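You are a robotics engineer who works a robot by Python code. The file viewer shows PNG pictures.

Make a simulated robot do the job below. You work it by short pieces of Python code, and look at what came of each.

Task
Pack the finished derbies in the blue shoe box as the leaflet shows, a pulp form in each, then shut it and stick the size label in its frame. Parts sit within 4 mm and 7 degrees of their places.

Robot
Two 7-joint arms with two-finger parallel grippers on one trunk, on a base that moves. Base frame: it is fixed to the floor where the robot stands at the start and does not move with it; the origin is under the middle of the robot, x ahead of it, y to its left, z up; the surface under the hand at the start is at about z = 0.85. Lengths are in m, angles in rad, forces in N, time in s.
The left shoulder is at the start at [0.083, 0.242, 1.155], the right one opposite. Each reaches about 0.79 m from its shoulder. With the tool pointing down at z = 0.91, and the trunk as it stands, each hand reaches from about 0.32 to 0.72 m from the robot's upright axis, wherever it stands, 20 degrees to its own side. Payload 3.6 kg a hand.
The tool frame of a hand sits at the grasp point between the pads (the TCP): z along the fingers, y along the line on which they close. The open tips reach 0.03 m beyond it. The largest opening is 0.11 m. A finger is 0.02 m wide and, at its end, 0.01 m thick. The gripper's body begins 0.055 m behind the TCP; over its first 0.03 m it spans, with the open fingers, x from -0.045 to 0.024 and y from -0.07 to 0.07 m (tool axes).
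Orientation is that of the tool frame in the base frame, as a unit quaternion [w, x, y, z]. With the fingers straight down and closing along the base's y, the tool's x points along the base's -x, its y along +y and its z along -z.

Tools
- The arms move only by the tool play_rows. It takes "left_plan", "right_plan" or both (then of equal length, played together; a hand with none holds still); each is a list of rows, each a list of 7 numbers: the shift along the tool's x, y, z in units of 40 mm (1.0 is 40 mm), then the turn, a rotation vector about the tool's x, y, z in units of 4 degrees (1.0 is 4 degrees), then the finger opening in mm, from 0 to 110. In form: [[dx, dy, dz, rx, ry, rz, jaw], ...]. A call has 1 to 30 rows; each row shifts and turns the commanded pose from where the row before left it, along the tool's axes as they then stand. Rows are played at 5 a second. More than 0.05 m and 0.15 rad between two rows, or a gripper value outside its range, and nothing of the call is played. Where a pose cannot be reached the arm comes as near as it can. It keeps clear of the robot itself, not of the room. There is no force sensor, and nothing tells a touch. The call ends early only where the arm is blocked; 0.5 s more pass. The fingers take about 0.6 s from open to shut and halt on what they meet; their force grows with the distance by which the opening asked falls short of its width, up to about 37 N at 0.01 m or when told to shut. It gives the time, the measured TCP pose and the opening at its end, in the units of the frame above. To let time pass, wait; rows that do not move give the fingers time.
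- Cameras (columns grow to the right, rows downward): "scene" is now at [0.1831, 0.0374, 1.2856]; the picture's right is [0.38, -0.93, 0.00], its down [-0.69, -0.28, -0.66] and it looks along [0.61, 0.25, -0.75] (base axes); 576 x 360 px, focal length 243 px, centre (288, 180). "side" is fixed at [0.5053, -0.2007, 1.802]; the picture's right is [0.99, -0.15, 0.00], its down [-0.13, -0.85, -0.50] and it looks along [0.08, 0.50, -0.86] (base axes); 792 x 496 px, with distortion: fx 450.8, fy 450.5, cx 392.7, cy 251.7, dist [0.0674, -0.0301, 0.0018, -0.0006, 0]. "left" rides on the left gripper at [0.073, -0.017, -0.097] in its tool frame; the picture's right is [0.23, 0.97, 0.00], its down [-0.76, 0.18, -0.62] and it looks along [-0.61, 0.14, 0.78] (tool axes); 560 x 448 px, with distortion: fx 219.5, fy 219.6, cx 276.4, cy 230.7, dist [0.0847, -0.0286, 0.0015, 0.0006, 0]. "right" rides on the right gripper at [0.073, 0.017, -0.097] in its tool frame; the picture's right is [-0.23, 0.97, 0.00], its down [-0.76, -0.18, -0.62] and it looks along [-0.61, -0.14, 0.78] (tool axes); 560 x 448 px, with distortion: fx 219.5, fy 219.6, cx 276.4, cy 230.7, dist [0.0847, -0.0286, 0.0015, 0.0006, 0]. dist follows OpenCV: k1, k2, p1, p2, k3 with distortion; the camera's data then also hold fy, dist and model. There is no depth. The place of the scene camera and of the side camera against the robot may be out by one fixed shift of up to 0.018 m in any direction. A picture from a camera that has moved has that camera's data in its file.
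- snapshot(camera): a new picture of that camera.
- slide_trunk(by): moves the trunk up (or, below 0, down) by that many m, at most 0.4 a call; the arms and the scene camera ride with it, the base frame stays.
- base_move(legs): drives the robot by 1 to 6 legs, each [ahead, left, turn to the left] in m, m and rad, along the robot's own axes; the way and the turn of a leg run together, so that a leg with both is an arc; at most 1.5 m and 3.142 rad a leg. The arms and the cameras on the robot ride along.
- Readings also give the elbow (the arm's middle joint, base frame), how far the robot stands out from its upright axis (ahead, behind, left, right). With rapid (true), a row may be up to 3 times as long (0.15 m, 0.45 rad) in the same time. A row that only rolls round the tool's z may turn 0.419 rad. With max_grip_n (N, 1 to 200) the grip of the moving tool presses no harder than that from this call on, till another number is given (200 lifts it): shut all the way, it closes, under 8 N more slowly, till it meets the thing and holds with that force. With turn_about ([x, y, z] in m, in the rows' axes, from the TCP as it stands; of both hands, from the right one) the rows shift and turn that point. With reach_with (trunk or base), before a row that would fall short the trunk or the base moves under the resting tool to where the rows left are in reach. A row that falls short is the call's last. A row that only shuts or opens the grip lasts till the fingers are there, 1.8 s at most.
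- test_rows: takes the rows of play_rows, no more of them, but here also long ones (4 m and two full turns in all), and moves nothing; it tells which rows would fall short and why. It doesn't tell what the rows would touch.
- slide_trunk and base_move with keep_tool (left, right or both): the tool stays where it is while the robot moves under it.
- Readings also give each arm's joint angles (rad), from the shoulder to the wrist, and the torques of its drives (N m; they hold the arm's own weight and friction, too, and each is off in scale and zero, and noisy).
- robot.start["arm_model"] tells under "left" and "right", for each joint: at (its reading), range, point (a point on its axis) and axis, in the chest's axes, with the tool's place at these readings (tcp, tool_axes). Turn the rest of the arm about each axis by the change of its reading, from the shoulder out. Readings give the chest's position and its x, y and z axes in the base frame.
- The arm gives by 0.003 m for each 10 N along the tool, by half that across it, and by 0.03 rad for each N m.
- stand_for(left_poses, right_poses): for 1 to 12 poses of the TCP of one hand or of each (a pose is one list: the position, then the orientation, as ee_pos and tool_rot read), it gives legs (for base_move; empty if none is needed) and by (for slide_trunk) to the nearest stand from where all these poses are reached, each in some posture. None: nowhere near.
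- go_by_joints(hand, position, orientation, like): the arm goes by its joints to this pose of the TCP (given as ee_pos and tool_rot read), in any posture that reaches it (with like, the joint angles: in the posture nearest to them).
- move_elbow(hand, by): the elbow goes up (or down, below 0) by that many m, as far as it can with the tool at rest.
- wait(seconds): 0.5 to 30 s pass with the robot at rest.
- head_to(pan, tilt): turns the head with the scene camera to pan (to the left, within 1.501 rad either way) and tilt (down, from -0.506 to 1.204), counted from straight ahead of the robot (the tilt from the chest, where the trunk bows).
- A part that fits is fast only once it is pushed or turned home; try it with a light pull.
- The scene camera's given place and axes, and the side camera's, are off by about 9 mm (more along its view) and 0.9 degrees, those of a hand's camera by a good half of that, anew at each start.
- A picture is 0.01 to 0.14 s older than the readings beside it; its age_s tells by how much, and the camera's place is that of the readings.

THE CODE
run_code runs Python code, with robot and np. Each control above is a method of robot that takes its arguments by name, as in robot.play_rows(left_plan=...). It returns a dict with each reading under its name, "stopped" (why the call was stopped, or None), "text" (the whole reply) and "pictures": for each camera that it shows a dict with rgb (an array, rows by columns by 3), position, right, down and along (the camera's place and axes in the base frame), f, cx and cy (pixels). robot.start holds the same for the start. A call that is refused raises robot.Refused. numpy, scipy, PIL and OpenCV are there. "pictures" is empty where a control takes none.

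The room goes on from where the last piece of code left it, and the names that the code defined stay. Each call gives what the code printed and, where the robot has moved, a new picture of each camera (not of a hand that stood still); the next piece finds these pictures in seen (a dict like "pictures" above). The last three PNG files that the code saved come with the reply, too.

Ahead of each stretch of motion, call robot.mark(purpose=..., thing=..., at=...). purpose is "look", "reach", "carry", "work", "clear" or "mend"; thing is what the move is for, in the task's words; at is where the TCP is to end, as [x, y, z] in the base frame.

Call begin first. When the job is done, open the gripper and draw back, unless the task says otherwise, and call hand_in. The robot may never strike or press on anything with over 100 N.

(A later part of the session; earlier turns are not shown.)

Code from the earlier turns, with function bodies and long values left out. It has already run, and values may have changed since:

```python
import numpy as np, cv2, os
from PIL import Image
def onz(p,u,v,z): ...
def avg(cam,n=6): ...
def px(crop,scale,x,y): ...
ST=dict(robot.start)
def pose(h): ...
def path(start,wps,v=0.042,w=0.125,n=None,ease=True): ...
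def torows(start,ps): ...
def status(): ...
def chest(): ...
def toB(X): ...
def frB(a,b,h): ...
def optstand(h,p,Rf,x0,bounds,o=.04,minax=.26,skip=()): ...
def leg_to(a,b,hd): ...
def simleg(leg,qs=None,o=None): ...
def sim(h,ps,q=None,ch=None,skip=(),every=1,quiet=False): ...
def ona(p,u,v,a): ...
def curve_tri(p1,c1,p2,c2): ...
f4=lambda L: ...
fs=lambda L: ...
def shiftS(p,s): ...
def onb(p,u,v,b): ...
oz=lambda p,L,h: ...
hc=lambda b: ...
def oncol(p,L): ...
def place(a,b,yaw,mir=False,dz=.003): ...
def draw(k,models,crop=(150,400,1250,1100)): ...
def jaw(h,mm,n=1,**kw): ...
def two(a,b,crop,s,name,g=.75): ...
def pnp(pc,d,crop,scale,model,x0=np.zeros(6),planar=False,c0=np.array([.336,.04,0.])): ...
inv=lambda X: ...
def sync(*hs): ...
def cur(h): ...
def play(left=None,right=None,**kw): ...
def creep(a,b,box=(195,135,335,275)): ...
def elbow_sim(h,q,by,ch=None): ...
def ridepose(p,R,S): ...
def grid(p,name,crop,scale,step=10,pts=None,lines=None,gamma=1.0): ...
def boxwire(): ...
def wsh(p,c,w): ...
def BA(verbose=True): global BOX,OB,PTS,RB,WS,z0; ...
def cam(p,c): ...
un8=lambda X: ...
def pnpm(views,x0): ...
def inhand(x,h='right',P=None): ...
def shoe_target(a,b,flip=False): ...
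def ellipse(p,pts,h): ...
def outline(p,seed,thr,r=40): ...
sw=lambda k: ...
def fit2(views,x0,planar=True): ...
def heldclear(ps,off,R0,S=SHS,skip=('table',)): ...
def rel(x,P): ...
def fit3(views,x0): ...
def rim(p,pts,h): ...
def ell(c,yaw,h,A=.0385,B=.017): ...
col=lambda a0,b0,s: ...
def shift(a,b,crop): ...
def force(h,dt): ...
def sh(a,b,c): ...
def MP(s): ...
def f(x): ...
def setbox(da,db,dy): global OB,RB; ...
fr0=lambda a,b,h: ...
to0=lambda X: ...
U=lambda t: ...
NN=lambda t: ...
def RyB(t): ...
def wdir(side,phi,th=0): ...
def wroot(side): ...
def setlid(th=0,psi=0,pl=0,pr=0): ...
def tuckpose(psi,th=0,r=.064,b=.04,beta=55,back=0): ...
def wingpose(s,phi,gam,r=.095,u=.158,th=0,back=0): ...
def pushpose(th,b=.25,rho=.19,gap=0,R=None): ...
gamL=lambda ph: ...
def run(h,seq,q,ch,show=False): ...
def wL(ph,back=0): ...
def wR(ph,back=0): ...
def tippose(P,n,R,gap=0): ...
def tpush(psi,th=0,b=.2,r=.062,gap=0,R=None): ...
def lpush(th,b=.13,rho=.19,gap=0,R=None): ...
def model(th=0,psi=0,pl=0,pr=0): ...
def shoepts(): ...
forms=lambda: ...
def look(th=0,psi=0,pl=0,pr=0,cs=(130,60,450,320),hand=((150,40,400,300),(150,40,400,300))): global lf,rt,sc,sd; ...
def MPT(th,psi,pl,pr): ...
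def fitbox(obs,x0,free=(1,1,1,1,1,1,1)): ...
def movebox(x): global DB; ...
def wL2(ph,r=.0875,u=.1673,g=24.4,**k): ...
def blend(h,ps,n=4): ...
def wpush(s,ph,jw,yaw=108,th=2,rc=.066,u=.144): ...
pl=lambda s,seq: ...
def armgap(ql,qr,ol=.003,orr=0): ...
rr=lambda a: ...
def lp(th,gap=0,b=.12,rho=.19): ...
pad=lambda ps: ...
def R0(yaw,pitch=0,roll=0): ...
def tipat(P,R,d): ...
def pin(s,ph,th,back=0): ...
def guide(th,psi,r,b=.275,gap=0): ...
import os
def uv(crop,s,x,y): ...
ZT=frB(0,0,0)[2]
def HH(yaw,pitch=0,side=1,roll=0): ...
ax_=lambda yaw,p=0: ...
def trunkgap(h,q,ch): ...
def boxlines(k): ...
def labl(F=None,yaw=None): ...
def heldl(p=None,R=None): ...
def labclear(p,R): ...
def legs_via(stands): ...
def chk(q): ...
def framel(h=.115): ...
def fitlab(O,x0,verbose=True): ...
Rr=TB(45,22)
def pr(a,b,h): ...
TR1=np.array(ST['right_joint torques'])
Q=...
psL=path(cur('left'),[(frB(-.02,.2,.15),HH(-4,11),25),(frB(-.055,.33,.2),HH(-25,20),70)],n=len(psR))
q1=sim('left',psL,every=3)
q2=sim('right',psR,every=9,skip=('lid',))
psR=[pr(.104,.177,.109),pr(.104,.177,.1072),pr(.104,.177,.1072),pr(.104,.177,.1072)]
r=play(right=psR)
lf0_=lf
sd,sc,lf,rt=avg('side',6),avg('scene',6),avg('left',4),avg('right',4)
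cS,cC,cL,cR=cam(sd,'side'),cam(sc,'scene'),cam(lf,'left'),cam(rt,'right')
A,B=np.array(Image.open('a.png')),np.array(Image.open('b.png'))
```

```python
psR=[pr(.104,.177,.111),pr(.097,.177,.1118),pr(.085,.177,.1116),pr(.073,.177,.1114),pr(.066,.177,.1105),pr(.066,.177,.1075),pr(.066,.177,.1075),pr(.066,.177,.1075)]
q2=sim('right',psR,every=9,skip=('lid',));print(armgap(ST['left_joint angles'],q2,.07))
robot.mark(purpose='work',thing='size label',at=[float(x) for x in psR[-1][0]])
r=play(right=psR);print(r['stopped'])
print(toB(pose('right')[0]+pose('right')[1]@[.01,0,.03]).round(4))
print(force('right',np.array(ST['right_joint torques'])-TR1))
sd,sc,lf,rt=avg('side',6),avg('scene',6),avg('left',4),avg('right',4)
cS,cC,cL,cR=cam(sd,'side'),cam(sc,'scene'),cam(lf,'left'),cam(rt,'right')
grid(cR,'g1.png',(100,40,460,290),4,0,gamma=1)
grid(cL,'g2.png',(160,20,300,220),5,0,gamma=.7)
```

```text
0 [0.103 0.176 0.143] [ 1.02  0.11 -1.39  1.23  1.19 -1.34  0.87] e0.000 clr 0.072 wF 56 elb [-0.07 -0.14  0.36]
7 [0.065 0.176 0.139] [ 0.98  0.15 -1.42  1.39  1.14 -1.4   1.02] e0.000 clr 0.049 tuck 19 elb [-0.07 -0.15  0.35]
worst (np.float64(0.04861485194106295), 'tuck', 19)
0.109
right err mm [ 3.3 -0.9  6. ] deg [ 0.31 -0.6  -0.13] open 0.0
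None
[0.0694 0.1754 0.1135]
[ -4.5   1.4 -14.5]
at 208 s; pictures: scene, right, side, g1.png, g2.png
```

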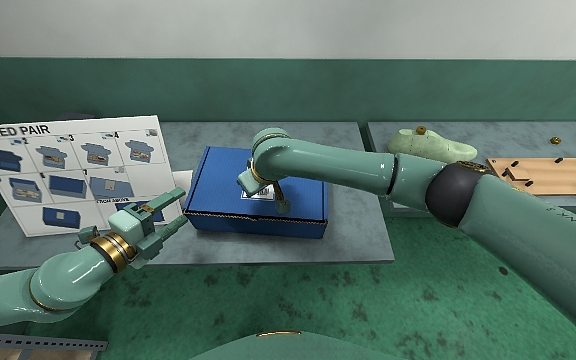

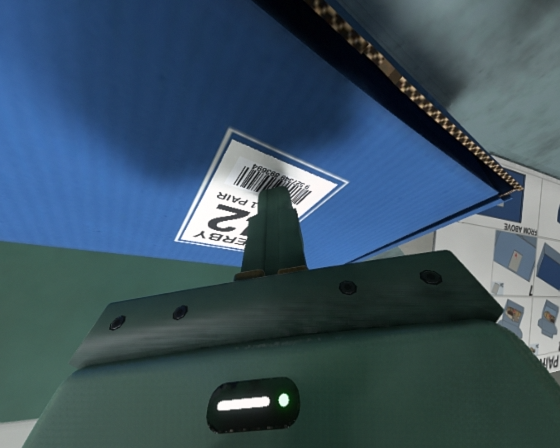

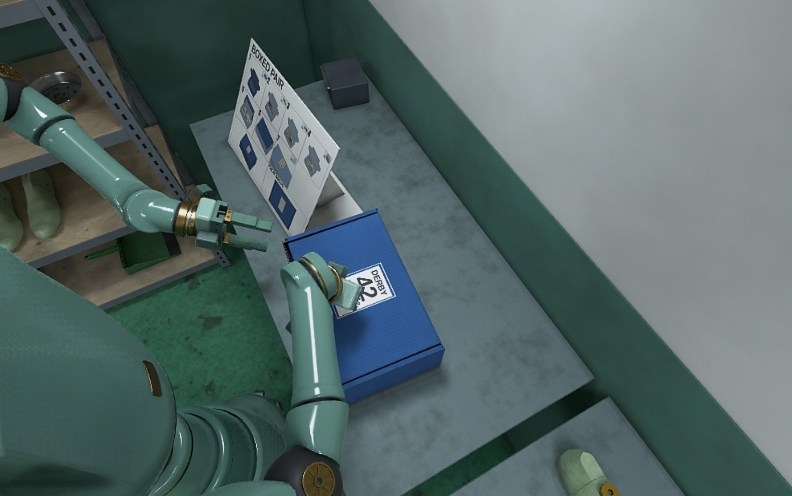

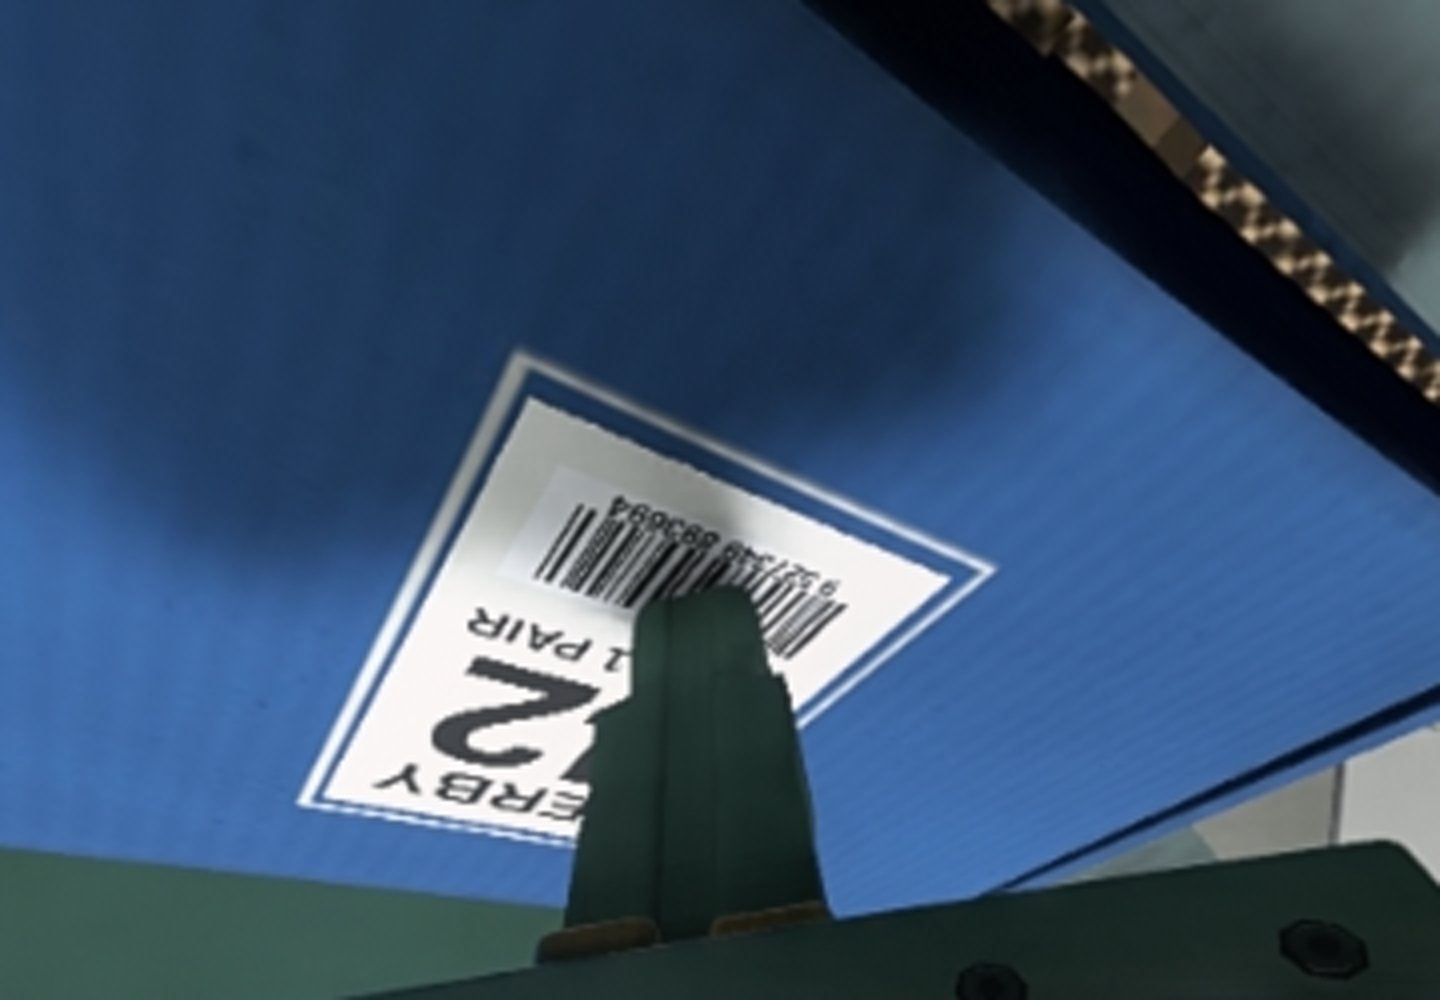

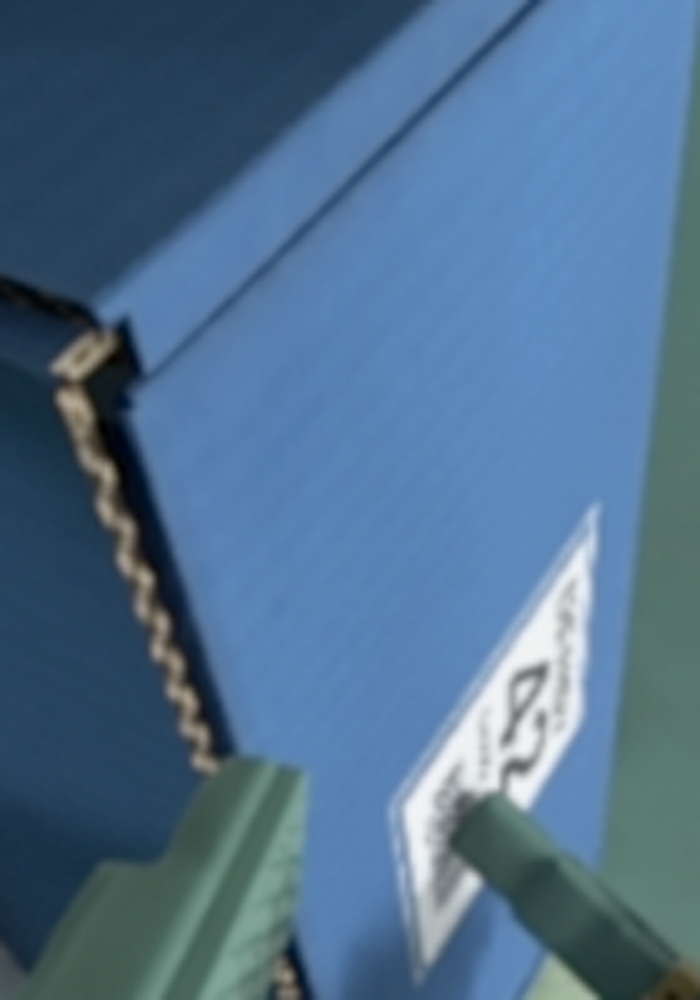

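```python
psR=path(cur('right'),[pr(.066,.177,.135),(frB(-.02,-.02,.29),Rr,70)])
psL=path(cur('left'),[(frB(-.085,.39,.27),HH(-25,28),70)],n=len(psR))
q1=sim('left',psL,every=9);q2=sim('right',psR,every=3,skip=('lid',))
t=robot.test_rows(left_plan=torows(cur('left'),psL),right_plan=torows(cur('right'),psR))['text'];print(t[:300])
if 'every row' in t:
    robot.mark(purpose='clear',thing='shoe box',at=[float(x) for x in psR[-1][0]])
    r=play(left=psL,right=psR);print(r['stopped']);status()
sd,sc,lf,rt=avg('side',8),avg('scene',8),avg('left',4),avg('right',4)
cS,cC,cL,cR=cam(sd,'side'),cam(sc,'scene'),cam(lf,'left'),cam(rt,'right')
grid(cS,'g1.png',(265,190,465,420),6,0,gamma=.9)
grid(cC,'g2.png',(165,125,345,255),8,0,gamma=.8)
grid(cR,'g3.png',(140,20,500,260),4,0,gamma=.9)
```

```text
0 [-0.057  0.334  0.204] [ 0.61  1.25 -1.52  2.19 -0.79 -0.63  0.51] e0.000 clr 0.058 wF 11 elb [-0.36  0.61  0.42]
8 [-0.085  0.39   0.27 ] [ 0.75  1.59 -1.5   2.39 -0.46 -0.4   0.24] e0.000 clr 0.134 wF 11 elb [-0.42  0.63  0.51]
worst (np.float64(0.058228228749837), 'wF', 11)
0 [0.065 0.176 0.158] [ 1.02  0.17 -1.43  1.44  1.19 -1.44  1.06] e0.000 clr 0.056 tuck 23 elb [-0.06 -0.15  0.36]
3 [0.043 0.126 0.248] [ 1.14  0.36 -1.38  1.82  1.41 -1.69  1.26] e0.000 clr 0.106 wF 23 elb [-0.05 -0.21  0.4 ]
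6 [0.002 0.031 0.285] [ 1.17  0.69 -1.35  2.21  1.53 -1.75  1.35] e0.000 clr 0.140 wR 11 elb [-0.07 -0.31  0.43]
8 [-0.02 -0.02  0.29] [ 1.14  0.88 -1.32  2.37  1.54 -1.71  1.31] e0.000 clr 0.152 wR 11 elb [-0.1  -0.36  0.44]
worst (np.float64(0.056378592010455184), 'tuck', 23)
every row is in reach
left err mm [-1.  -0.6 -1.1] deg [-0.01 -0.43 -0.03] open 0.0701
right err mm [ 1.   0.1 -0.5] deg [ 0.29 -0.1  -0.05] open 0.0698
None
left [0.274  0.3762 1.1198] open 0.0701 q [ 0.72  1.59 -1.48  2.4  -0.51 -0.41  0.28] elbow [-0.0998, 0.5314, 1.365]
right [ 0.4305 -0.0084  1.1404] open 0.0698 q [ 1.14  0.88 -1.32  2.37  1.53 -1.71  1.31] elbow [0.4268, -0.357, 1.2905]
t 210.1 base [0.0483, -0.0072, 0.362] trunk [-0.495, 0.269] chest [0.0591, 0.0015, 1.3816] [0.9349, 0.3536, -0.0298]
at 210 s; pictures: scene, right, left, side, g1.png, g2.png, g3.png
```

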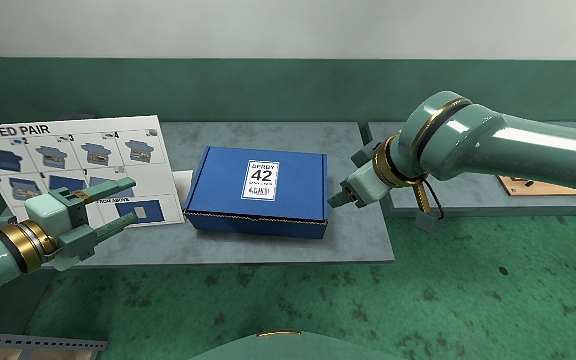

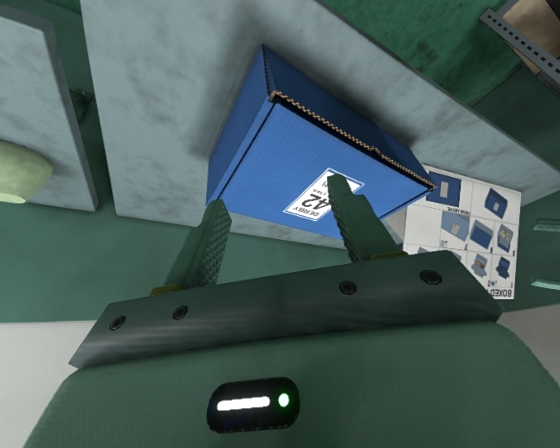

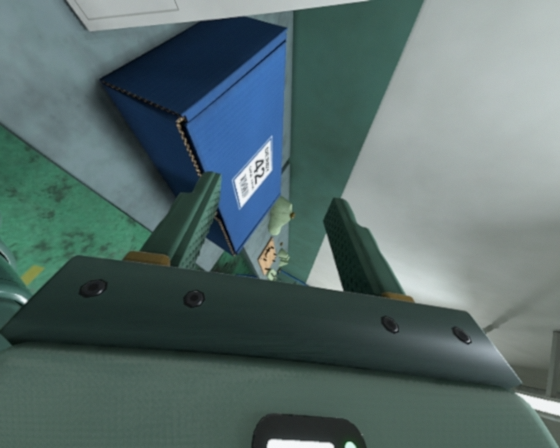

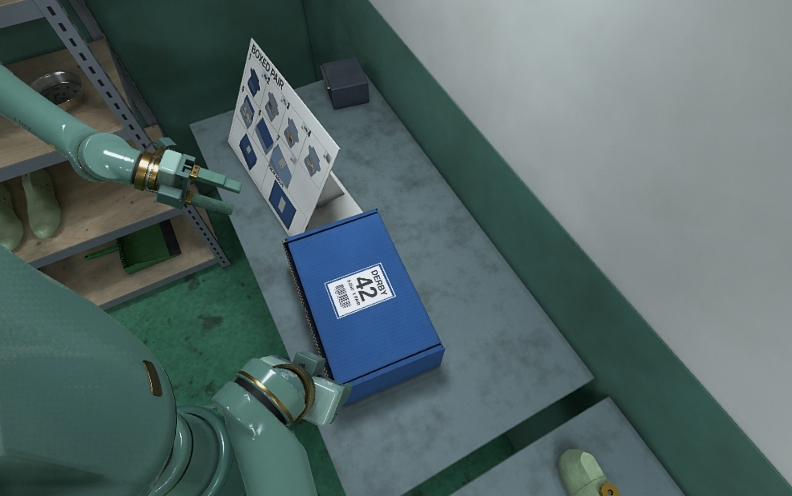

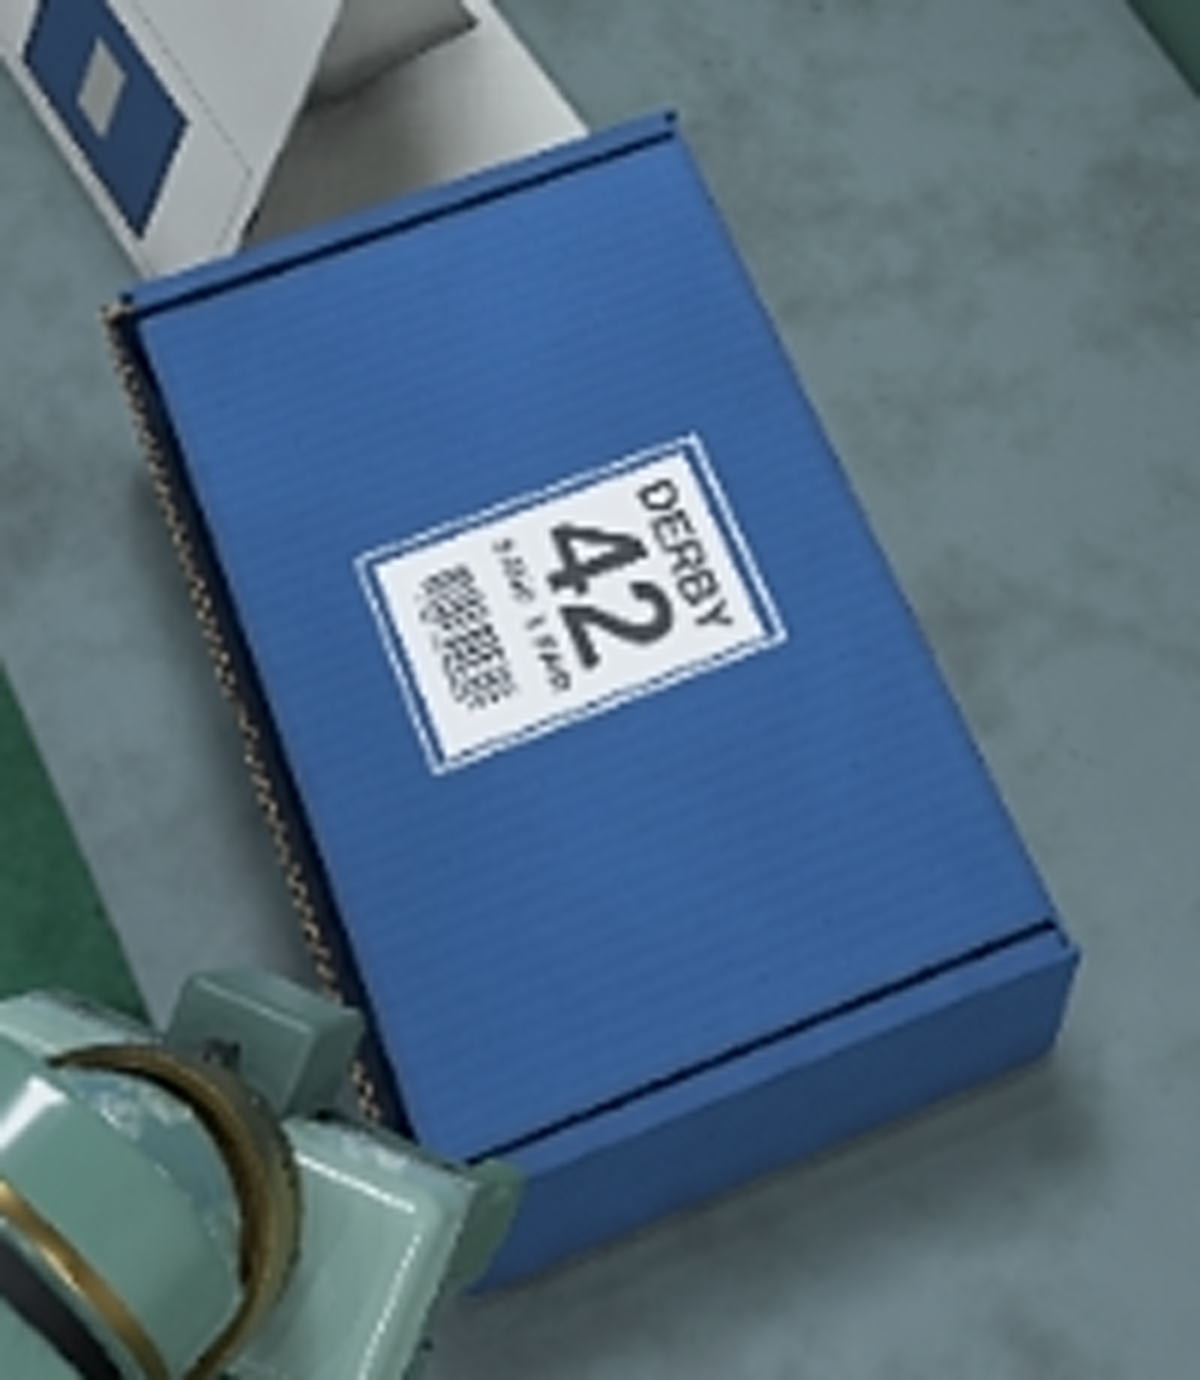

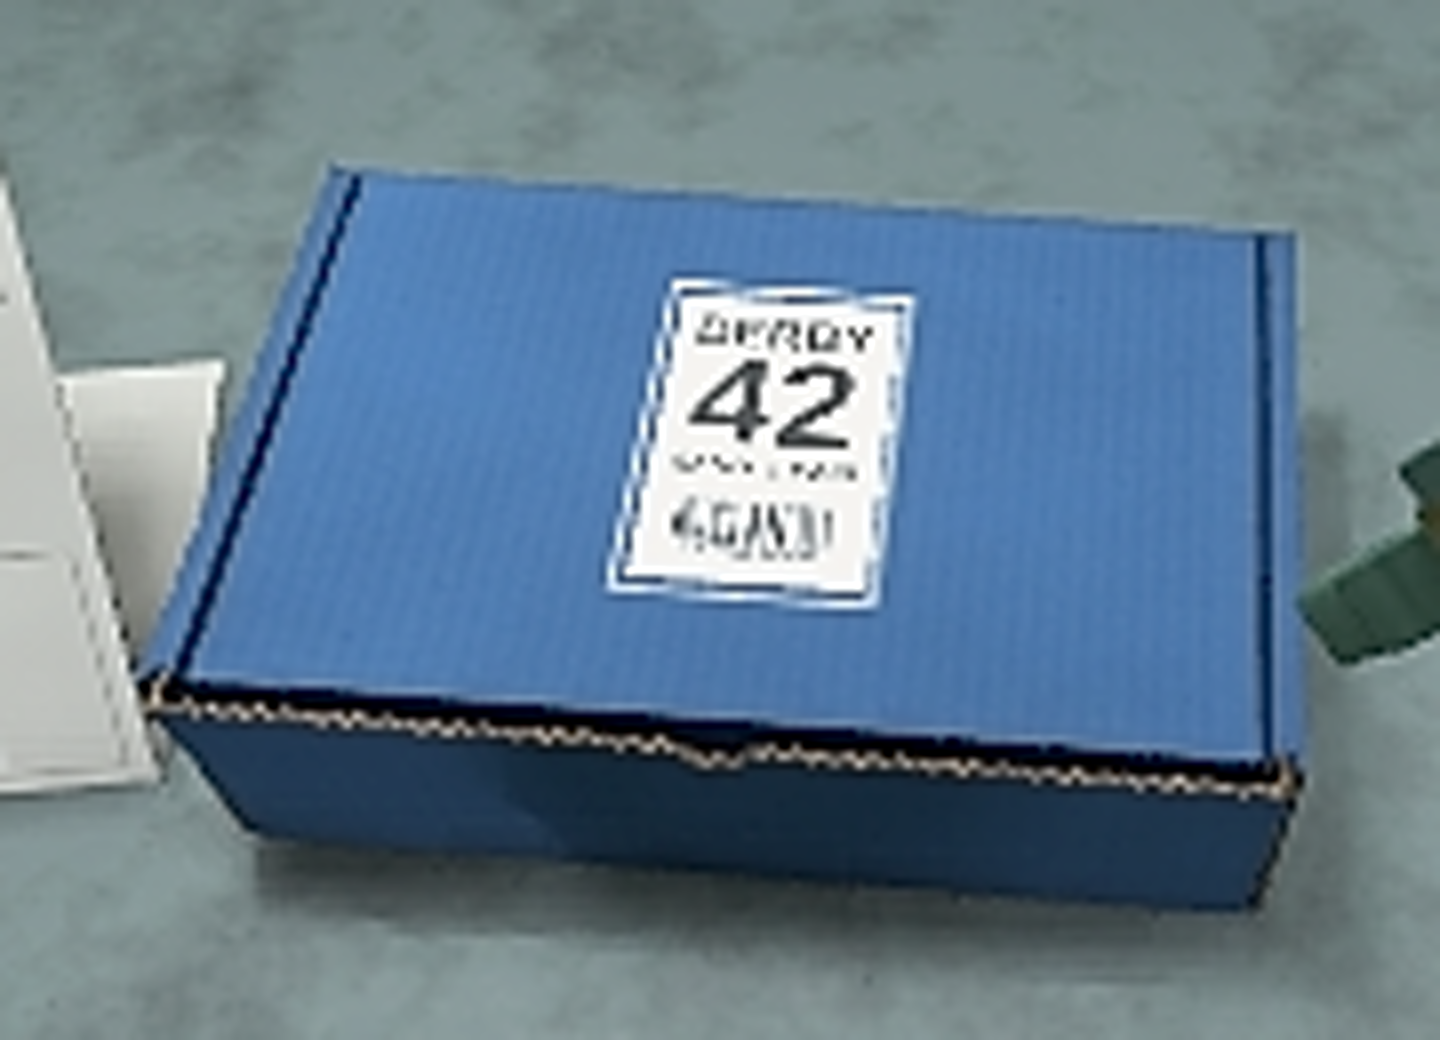

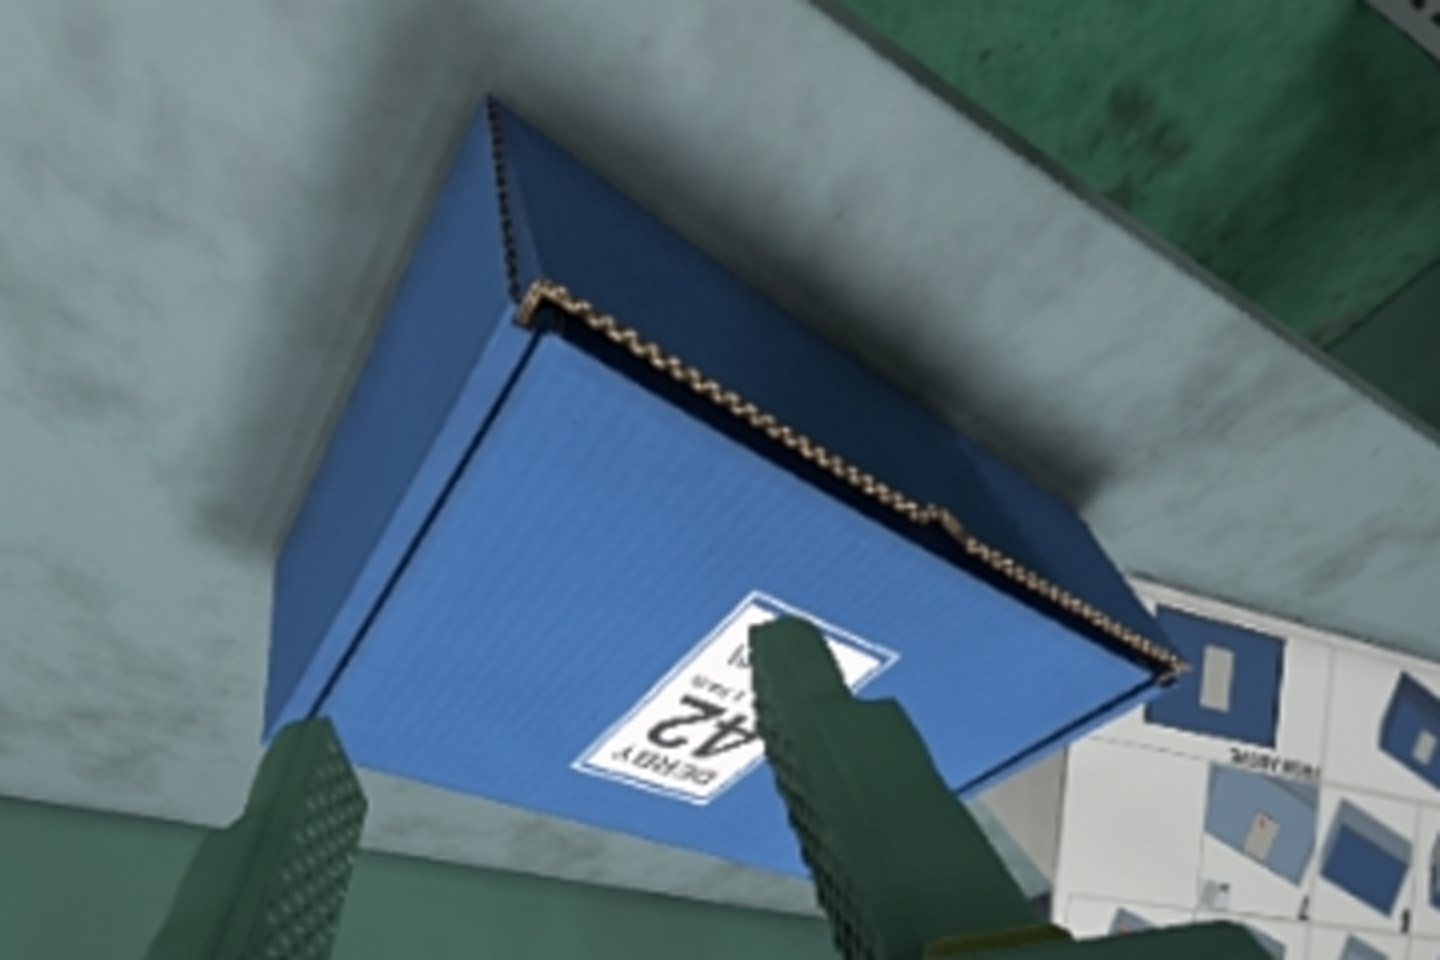

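```python
P=lambda xy:toB(onz(cS,*px((265,190),6,*xy),ZT+.1145))[:2]
F=np.array([P(x) for x in[(358,560),(436,771),(785,638),(695,436)]]);L=np.array([P(x) for x in[(375,565),(445,759),(765,634),(681,451)]])
yaw=lambda Q:np.degrees(np.arctan2(*((Q[2]+Q[3]-Q[0]-Q[1])[::-1])))
print('label-frame mm',((L.mean(0)-F.mean(0))*1000).round(1),'deg',round(yaw(L)-yaw(F),2),'frame centre',F.mean(0).round(4),'orig',to0(frB(*F.mean(0),0)).round(3))
s0=robot.start['pictures']['side']
Image.fromarray(np.vstack([s0['rgb'],sd['rgb']])).save('g1.png')
grid(cam(s0,'side'),'a.png',(255,230,315,290),10,0,gamma=.7);grid(cS,'b.png',(265,220,325,280),10,0,gamma=.7)
A,B=np.array(Image.open('a.png')),np.array(Image.open('b.png'));os.remove('a.png');os.remove('b.png')
Image.fromarray(np.hstack([A,B])).save('g2.png')
```

```text
label-frame mm [-0.9 -0.3] deg 0.38 frame centre [0.1052 0.1783] orig [0.124 0.165 0.   ]
at 210 s; pictures: g1.png, g2.png
```

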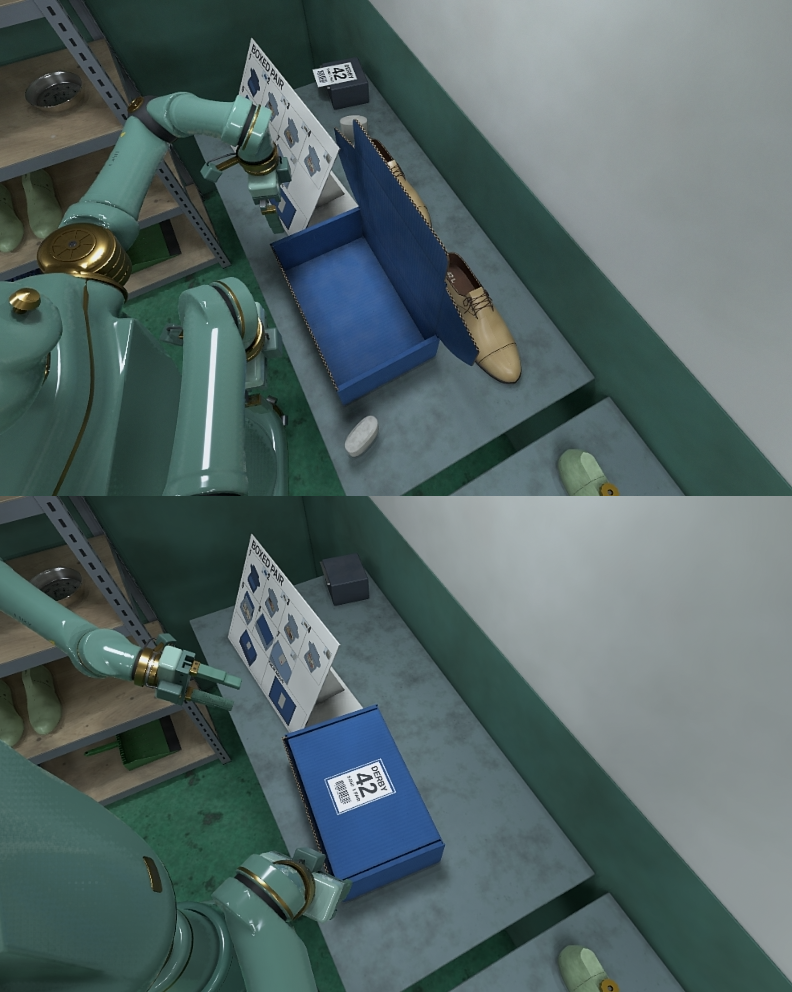

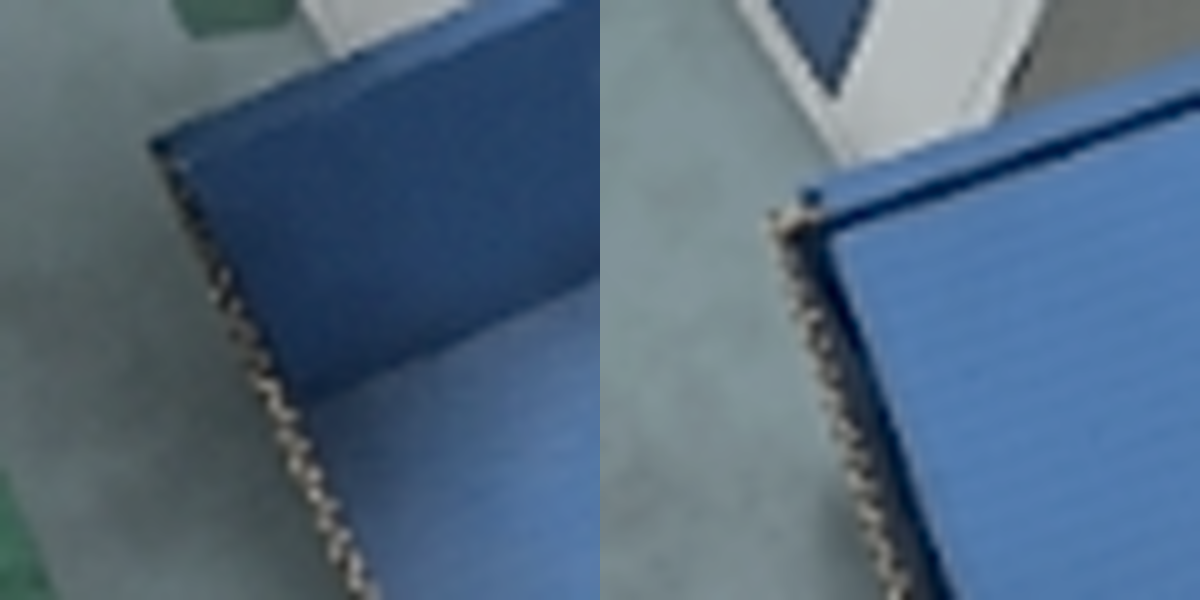

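```python
pics=[(k,v) for k,v in globals().items() if isinstance(v,dict) and 'rgb' in v and v['rgb'].shape[:2]==(496,792) and k[:2]=='sd']
print([k for k,v in pics])
tiles=[]
for k,v in [('start',s0)]+pics[:39]:
    im=cv2.resize((255*(v['rgb'][215:285,245:315]/255.)**.7).astype(np.uint8),None,fx=3.2,fy=3.2,interpolation=cv2.INTER_CUBIC);cv2.putText(im,k,(4,16),0,.6,(255,255,0),2);tiles.append(im)
while len(tiles)%8: tiles.append(np.zeros_like(tiles[0]))
Image.fromarray(np.vstack([np.hstack(tiles[i:i+8]) for i in range(0,len(tiles),8)])).save('g1.png')
```

```text
['sd', 'sdc', 'sd1', 'sd12', 'sd14', 'sd15', 'sd18', 'sd29', 'sd30', 'sd33', 'sd40', 'sd42', 'sdA', 'sdB', 'sdC', 'sdD', 'sd45', 'sdP', 'sdF', 'sd51', 'sd52', 'sd53', 'sd54', 'sdH']
at 210 s; pictures: g1.png
```

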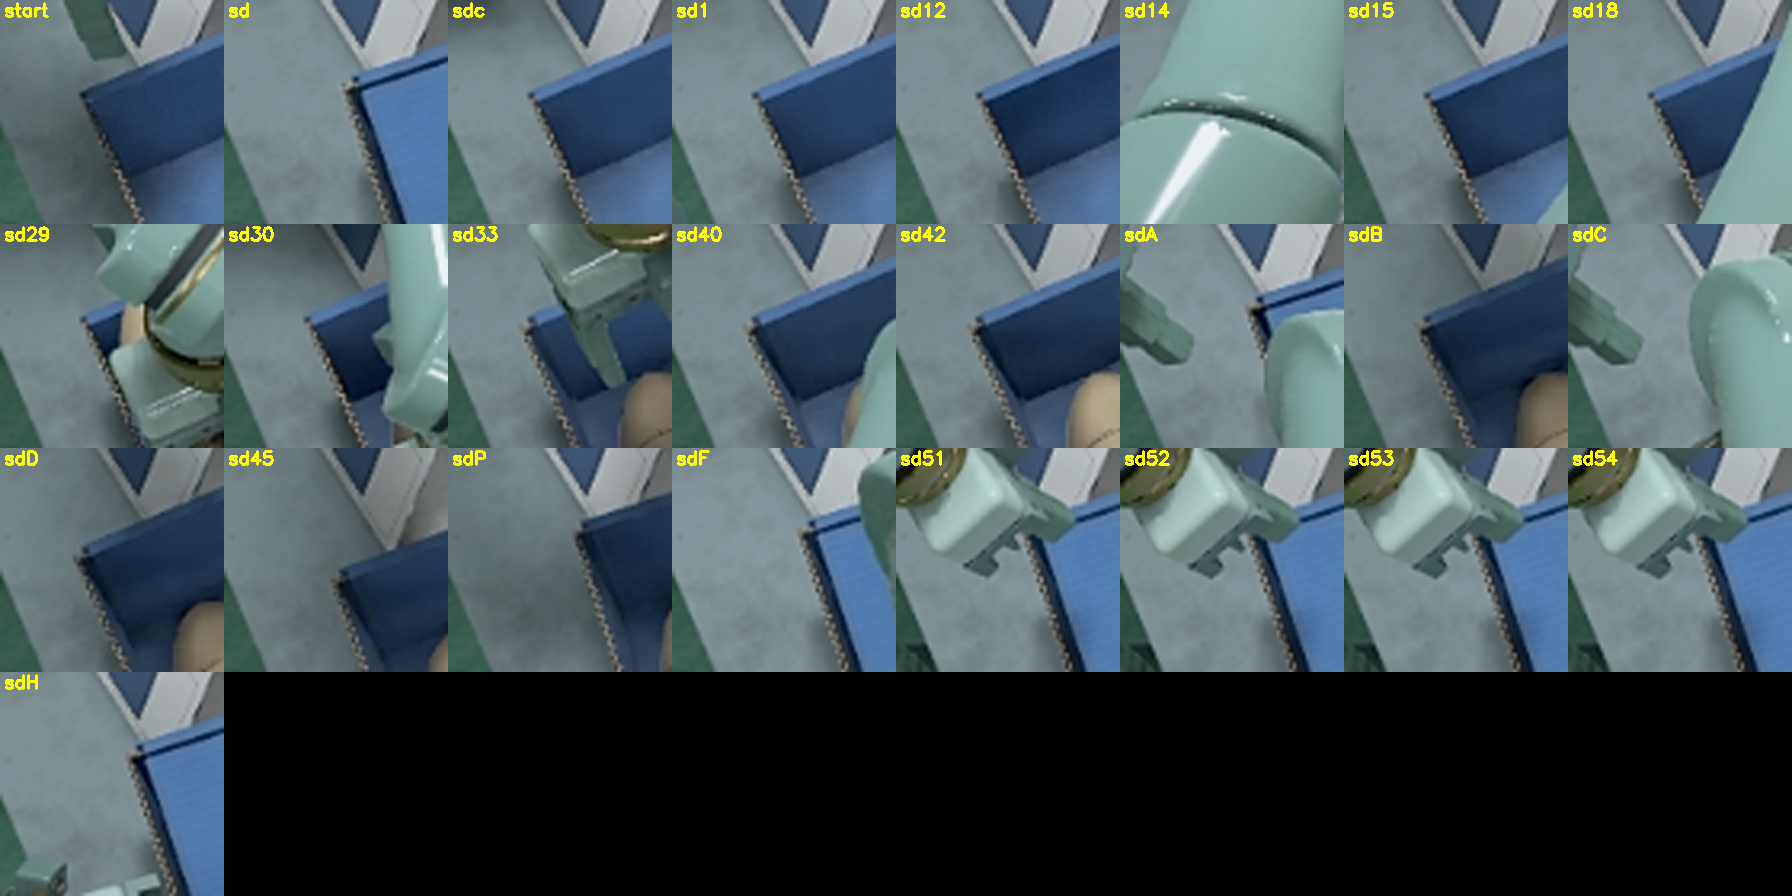

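```python
Rw=HH(-12,30)
def pw(a,b=.215,h=.102): return (*tippose(np.array([a+.0015,b,h]),np.array([-1.,0,0]),Rw),0)
psL=path(cur('left'),[pw(-.05,.235,.125),pw(-.02)])+[pw(-.014),pw(-.009),pw(-.005),pw(-.002),pw(-.001)]
q1=sim('left',psL,every=2);print(trunkgap('left',q1,chest()),armgap(q1,ST['right_joint angles'],0,.07))
t=robot.test_rows(left_plan=torows(cur('left'),psL))['text'];print(t[:300])
rt0,sd0=rt,sd
if 'every row' in t:
    robot.mark(purpose='mend',thing='front wall of the shoe box',at=[float(x) for x in psL[-1][0]])
    r=play(left=psL);print(r['stopped']);status()
sd,sc,lf,rt=avg('side',6),avg('scene',6),avg('left',4),avg('right',4)
cS,cC,cL,cR=cam(sd,'side'),cam(sc,'scene'),cam(lf,'left'),cam(rt,'right')
def two(c1,c2,name,crop,s,gamma=.8):
    grid(c1,'a.png',crop,s,0,gamma=gamma);grid(c2,'b.png',crop,s,0,gamma=gamma)
    A,B=np.array(Image.open('a.png')),np.array(Image.open('b.png'));os.remove('a.png');os.remove('b.png')
    Image.fromarray(np.hstack([A,B])).save(name)
two(cam(rt0,'right'),cR,'g1.png',(230,30,370,170),6)
two(cam(sd0,'side'),cS,'g2.png',(270,195,400,325),6)
```

```text
0 [-0.088  0.376  0.259] [ 0.7   1.53 -1.5   2.41 -0.44 -0.5   0.24] e0.000 clr 0.126 wF 11 elb [-0.41  0.63  0.5 ]
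2 [-0.096  0.319  0.215] [ 0.6   1.28 -1.56  2.4  -0.36 -0.88  0.24] e0.000 clr 0.102 wF 11 elb [-0.37  0.61  0.43]
4 [-0.093  0.265  0.166] [ 0.5   0.99 -1.57  2.28 -0.31 -1.15  0.28] e0.000 clr 0.077 wF 11 elb [-0.34  0.57  0.36]
6 [-0.067  0.221  0.117] [ 0.47  0.74 -1.55  2.04 -0.3  -1.22  0.31] e0.000 clr 0.037 wF 23 elb [-0.31  0.52  0.3 ]
8 [-0.046  0.214  0.108] [ 0.5   0.69 -1.54  1.97 -0.28 -1.19  0.3 ] e0.000 clr 0.017 wF 23 elb [-0.3  0.5  0.3]
10 [-0.037  0.214  0.108] [ 0.52  0.68 -1.54  1.95 -0.26 -1.17  0.29] e0.000 clr 0.008 wF 23 elb [-0.3  0.5  0.3]
12 [-0.033  0.214  0.108] [ 0.52  0.68 -1.54  1.94 -0.26 -1.17  0.29] e0.000 clr 0.004 wF 23 elb [-0.29  0.5   0.3 ]
worst (np.float64(0.0037225810804387494), 'wF', 23)
0.19905184674147242 0.198
every row is in reach
left err mm [-2.6 -0.4 -0.8] deg [ 0.01  0.02 -0.37] open 0.0001
None
left [0.3619 0.2161 0.9586] open 0.0001 q [ 0.54  0.69 -1.56  1.95 -0.26 -1.17  0.3 ] elbow [0.0502, 0.4404, 1.1533]
right [ 0.4301 -0.0088  1.1421] open 0.0698 q [ 1.14  0.88 -1.32  2.37  1.54 -1.71  1.31] elbow [0.4296, -0.3559, 1.2865]
t 213.2 base [0.0483, -0.0072, 0.362] trunk [-0.495, 0.269] chest [0.0588, 0.0003, 1.3801] [0.935, 0.3535, -0.0293]
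at 213 s; pictures: scene, left, side, g1.png, g2.png
```

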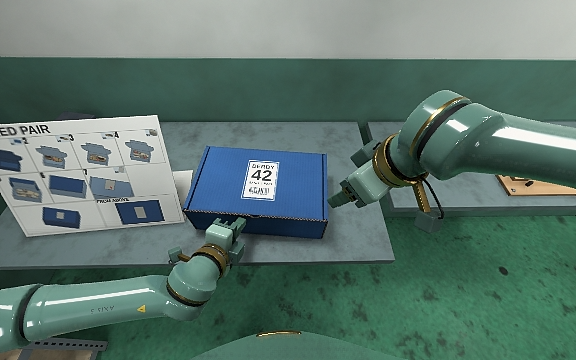

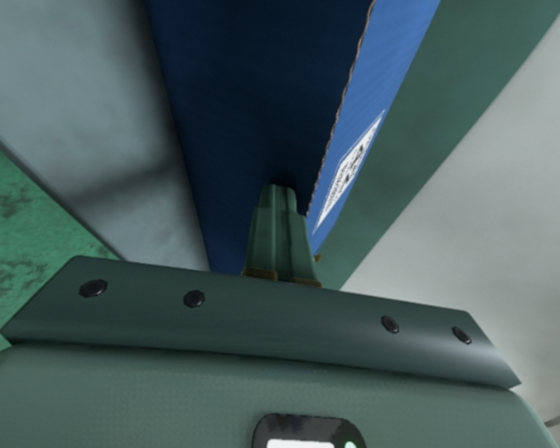

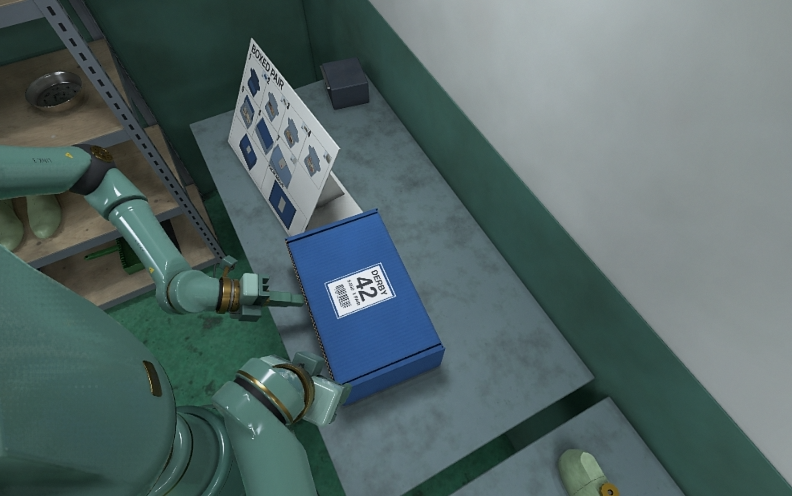

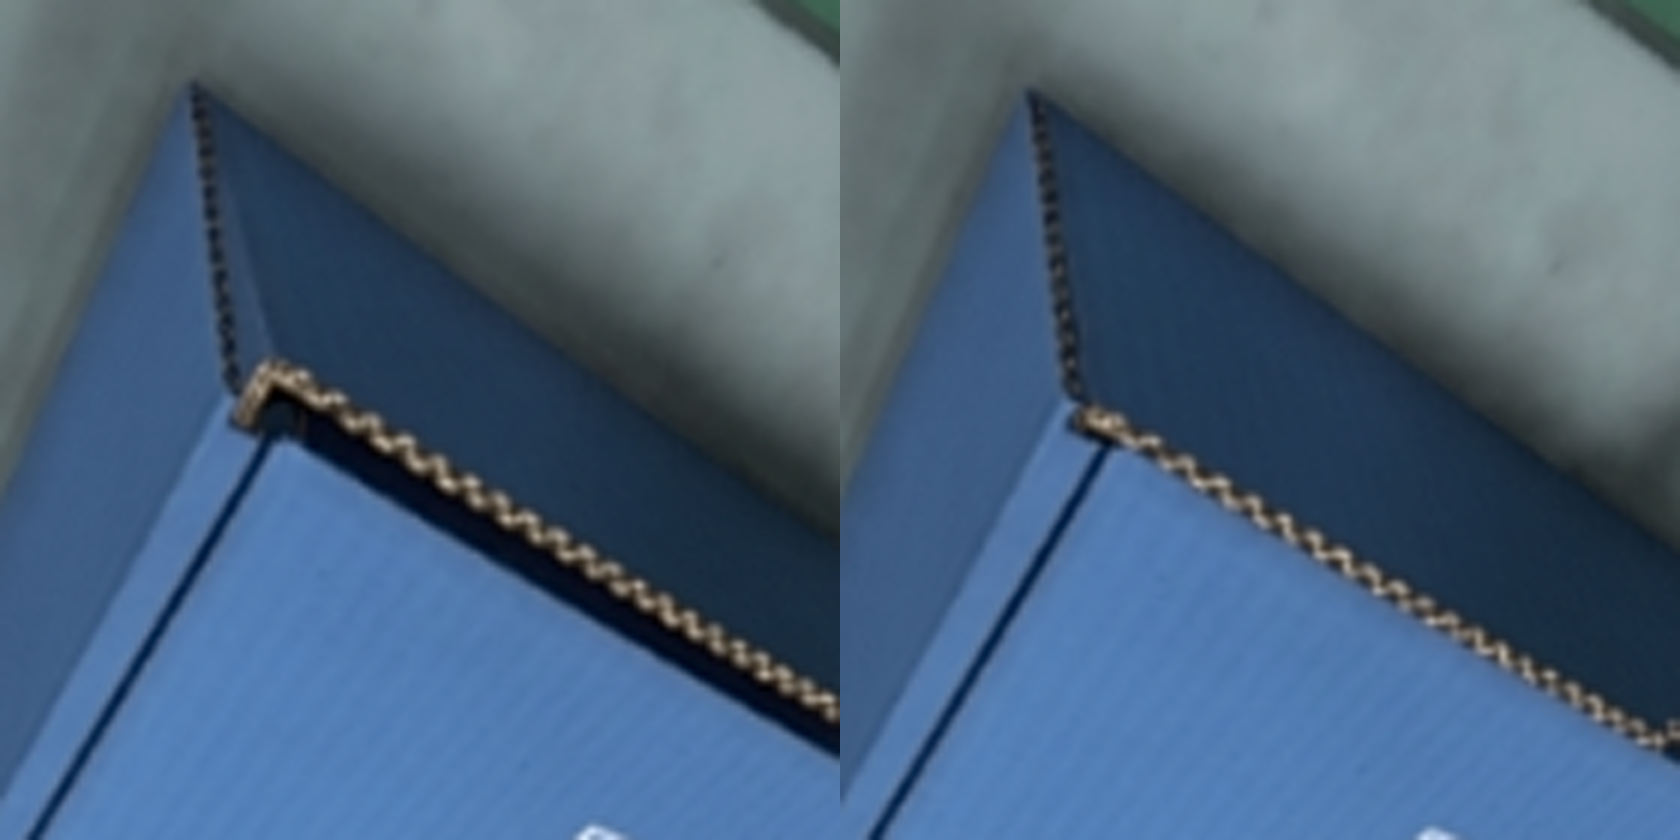

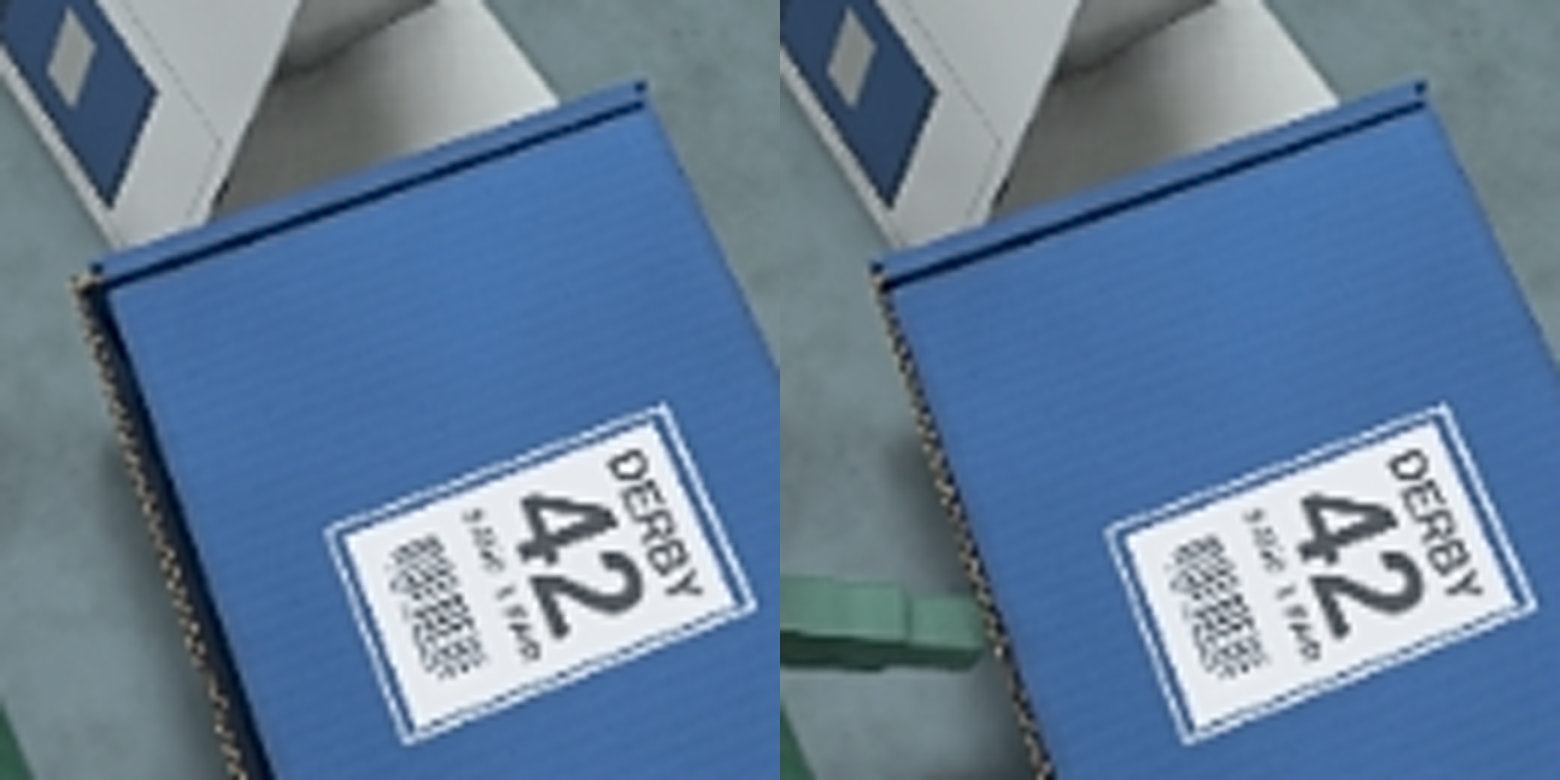

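```python
psL=path(cur('left'),[pw(-.035,.222,.115),(frB(-.09,.36,.245),HH(-22,28),70)])
q1=sim('left',psL,every=3)
robot.mark(purpose='clear',thing='shoe box',at=[float(x) for x in psL[-1][0]])
r=play(left=psL);print(r['stopped']);status()
rt1,sd1_=rt,sd
import time;time.sleep(2)
sd,sc,lf,rt=avg('side',6),avg('scene',6),avg('left',4),avg('right',4)
cS,cC,cL,cR=cam(sd,'side'),cam(sc,'scene'),cam(lf,'left'),cam(rt,'right')
two(cam(rt1,'right'),cR,'g1.png',(230,30,370,170),6)
grid(cS,'g2.png',(265,190,465,420),5,0,gamma=.9)
grid(cL,'g3.png',(80,0,320,280),4,0,gamma=.7)
```

```text
0 [-0.052  0.217  0.114] [ 0.51  0.72 -1.56  2.01 -0.27 -1.21  0.31] e0.000 clr 0.022 wF 23 elb [-0.3   0.51  0.3 ]
3 [-0.099  0.282  0.187] [ 0.57  1.11 -1.61  2.35 -0.34 -1.06  0.28] e0.000 clr 0.091 wF 11 elb [-0.35  0.59  0.39]
6 [-0.09   0.36   0.245] [ 0.71  1.46 -1.56  2.42 -0.42 -0.64  0.26] e0.000 clr 0.114 wF 11 elb [-0.4   0.62  0.48]
worst (np.float64(0.021993267487416875), 'wF', 23)
left err mm [-2.   0.2 -0.3] deg [-0.24  0.12 -0.35] open 0.0704
None
left [0.2748 0.3467 1.0956] open 0.0704 q [ 0.68  1.47 -1.53  2.42 -0.43 -0.63  0.27] elbow [-0.0788, 0.534, 1.3361]
right [ 0.4301 -0.0094  1.1415] open 0.0698 q [ 1.14  0.88 -1.32  2.37  1.54 -1.71  1.31] elbow [0.4296, -0.3559, 1.2865]
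t 215.1 base [0.0483, -0.0073, 0.362] trunk [-0.495, 0.269] chest [0.0592, 0.0005, 1.3809] [0.935, 0.3535, -0.0299]
at 215 s; pictures: scene, left, side, g1.png, g2.png, g3.png
```

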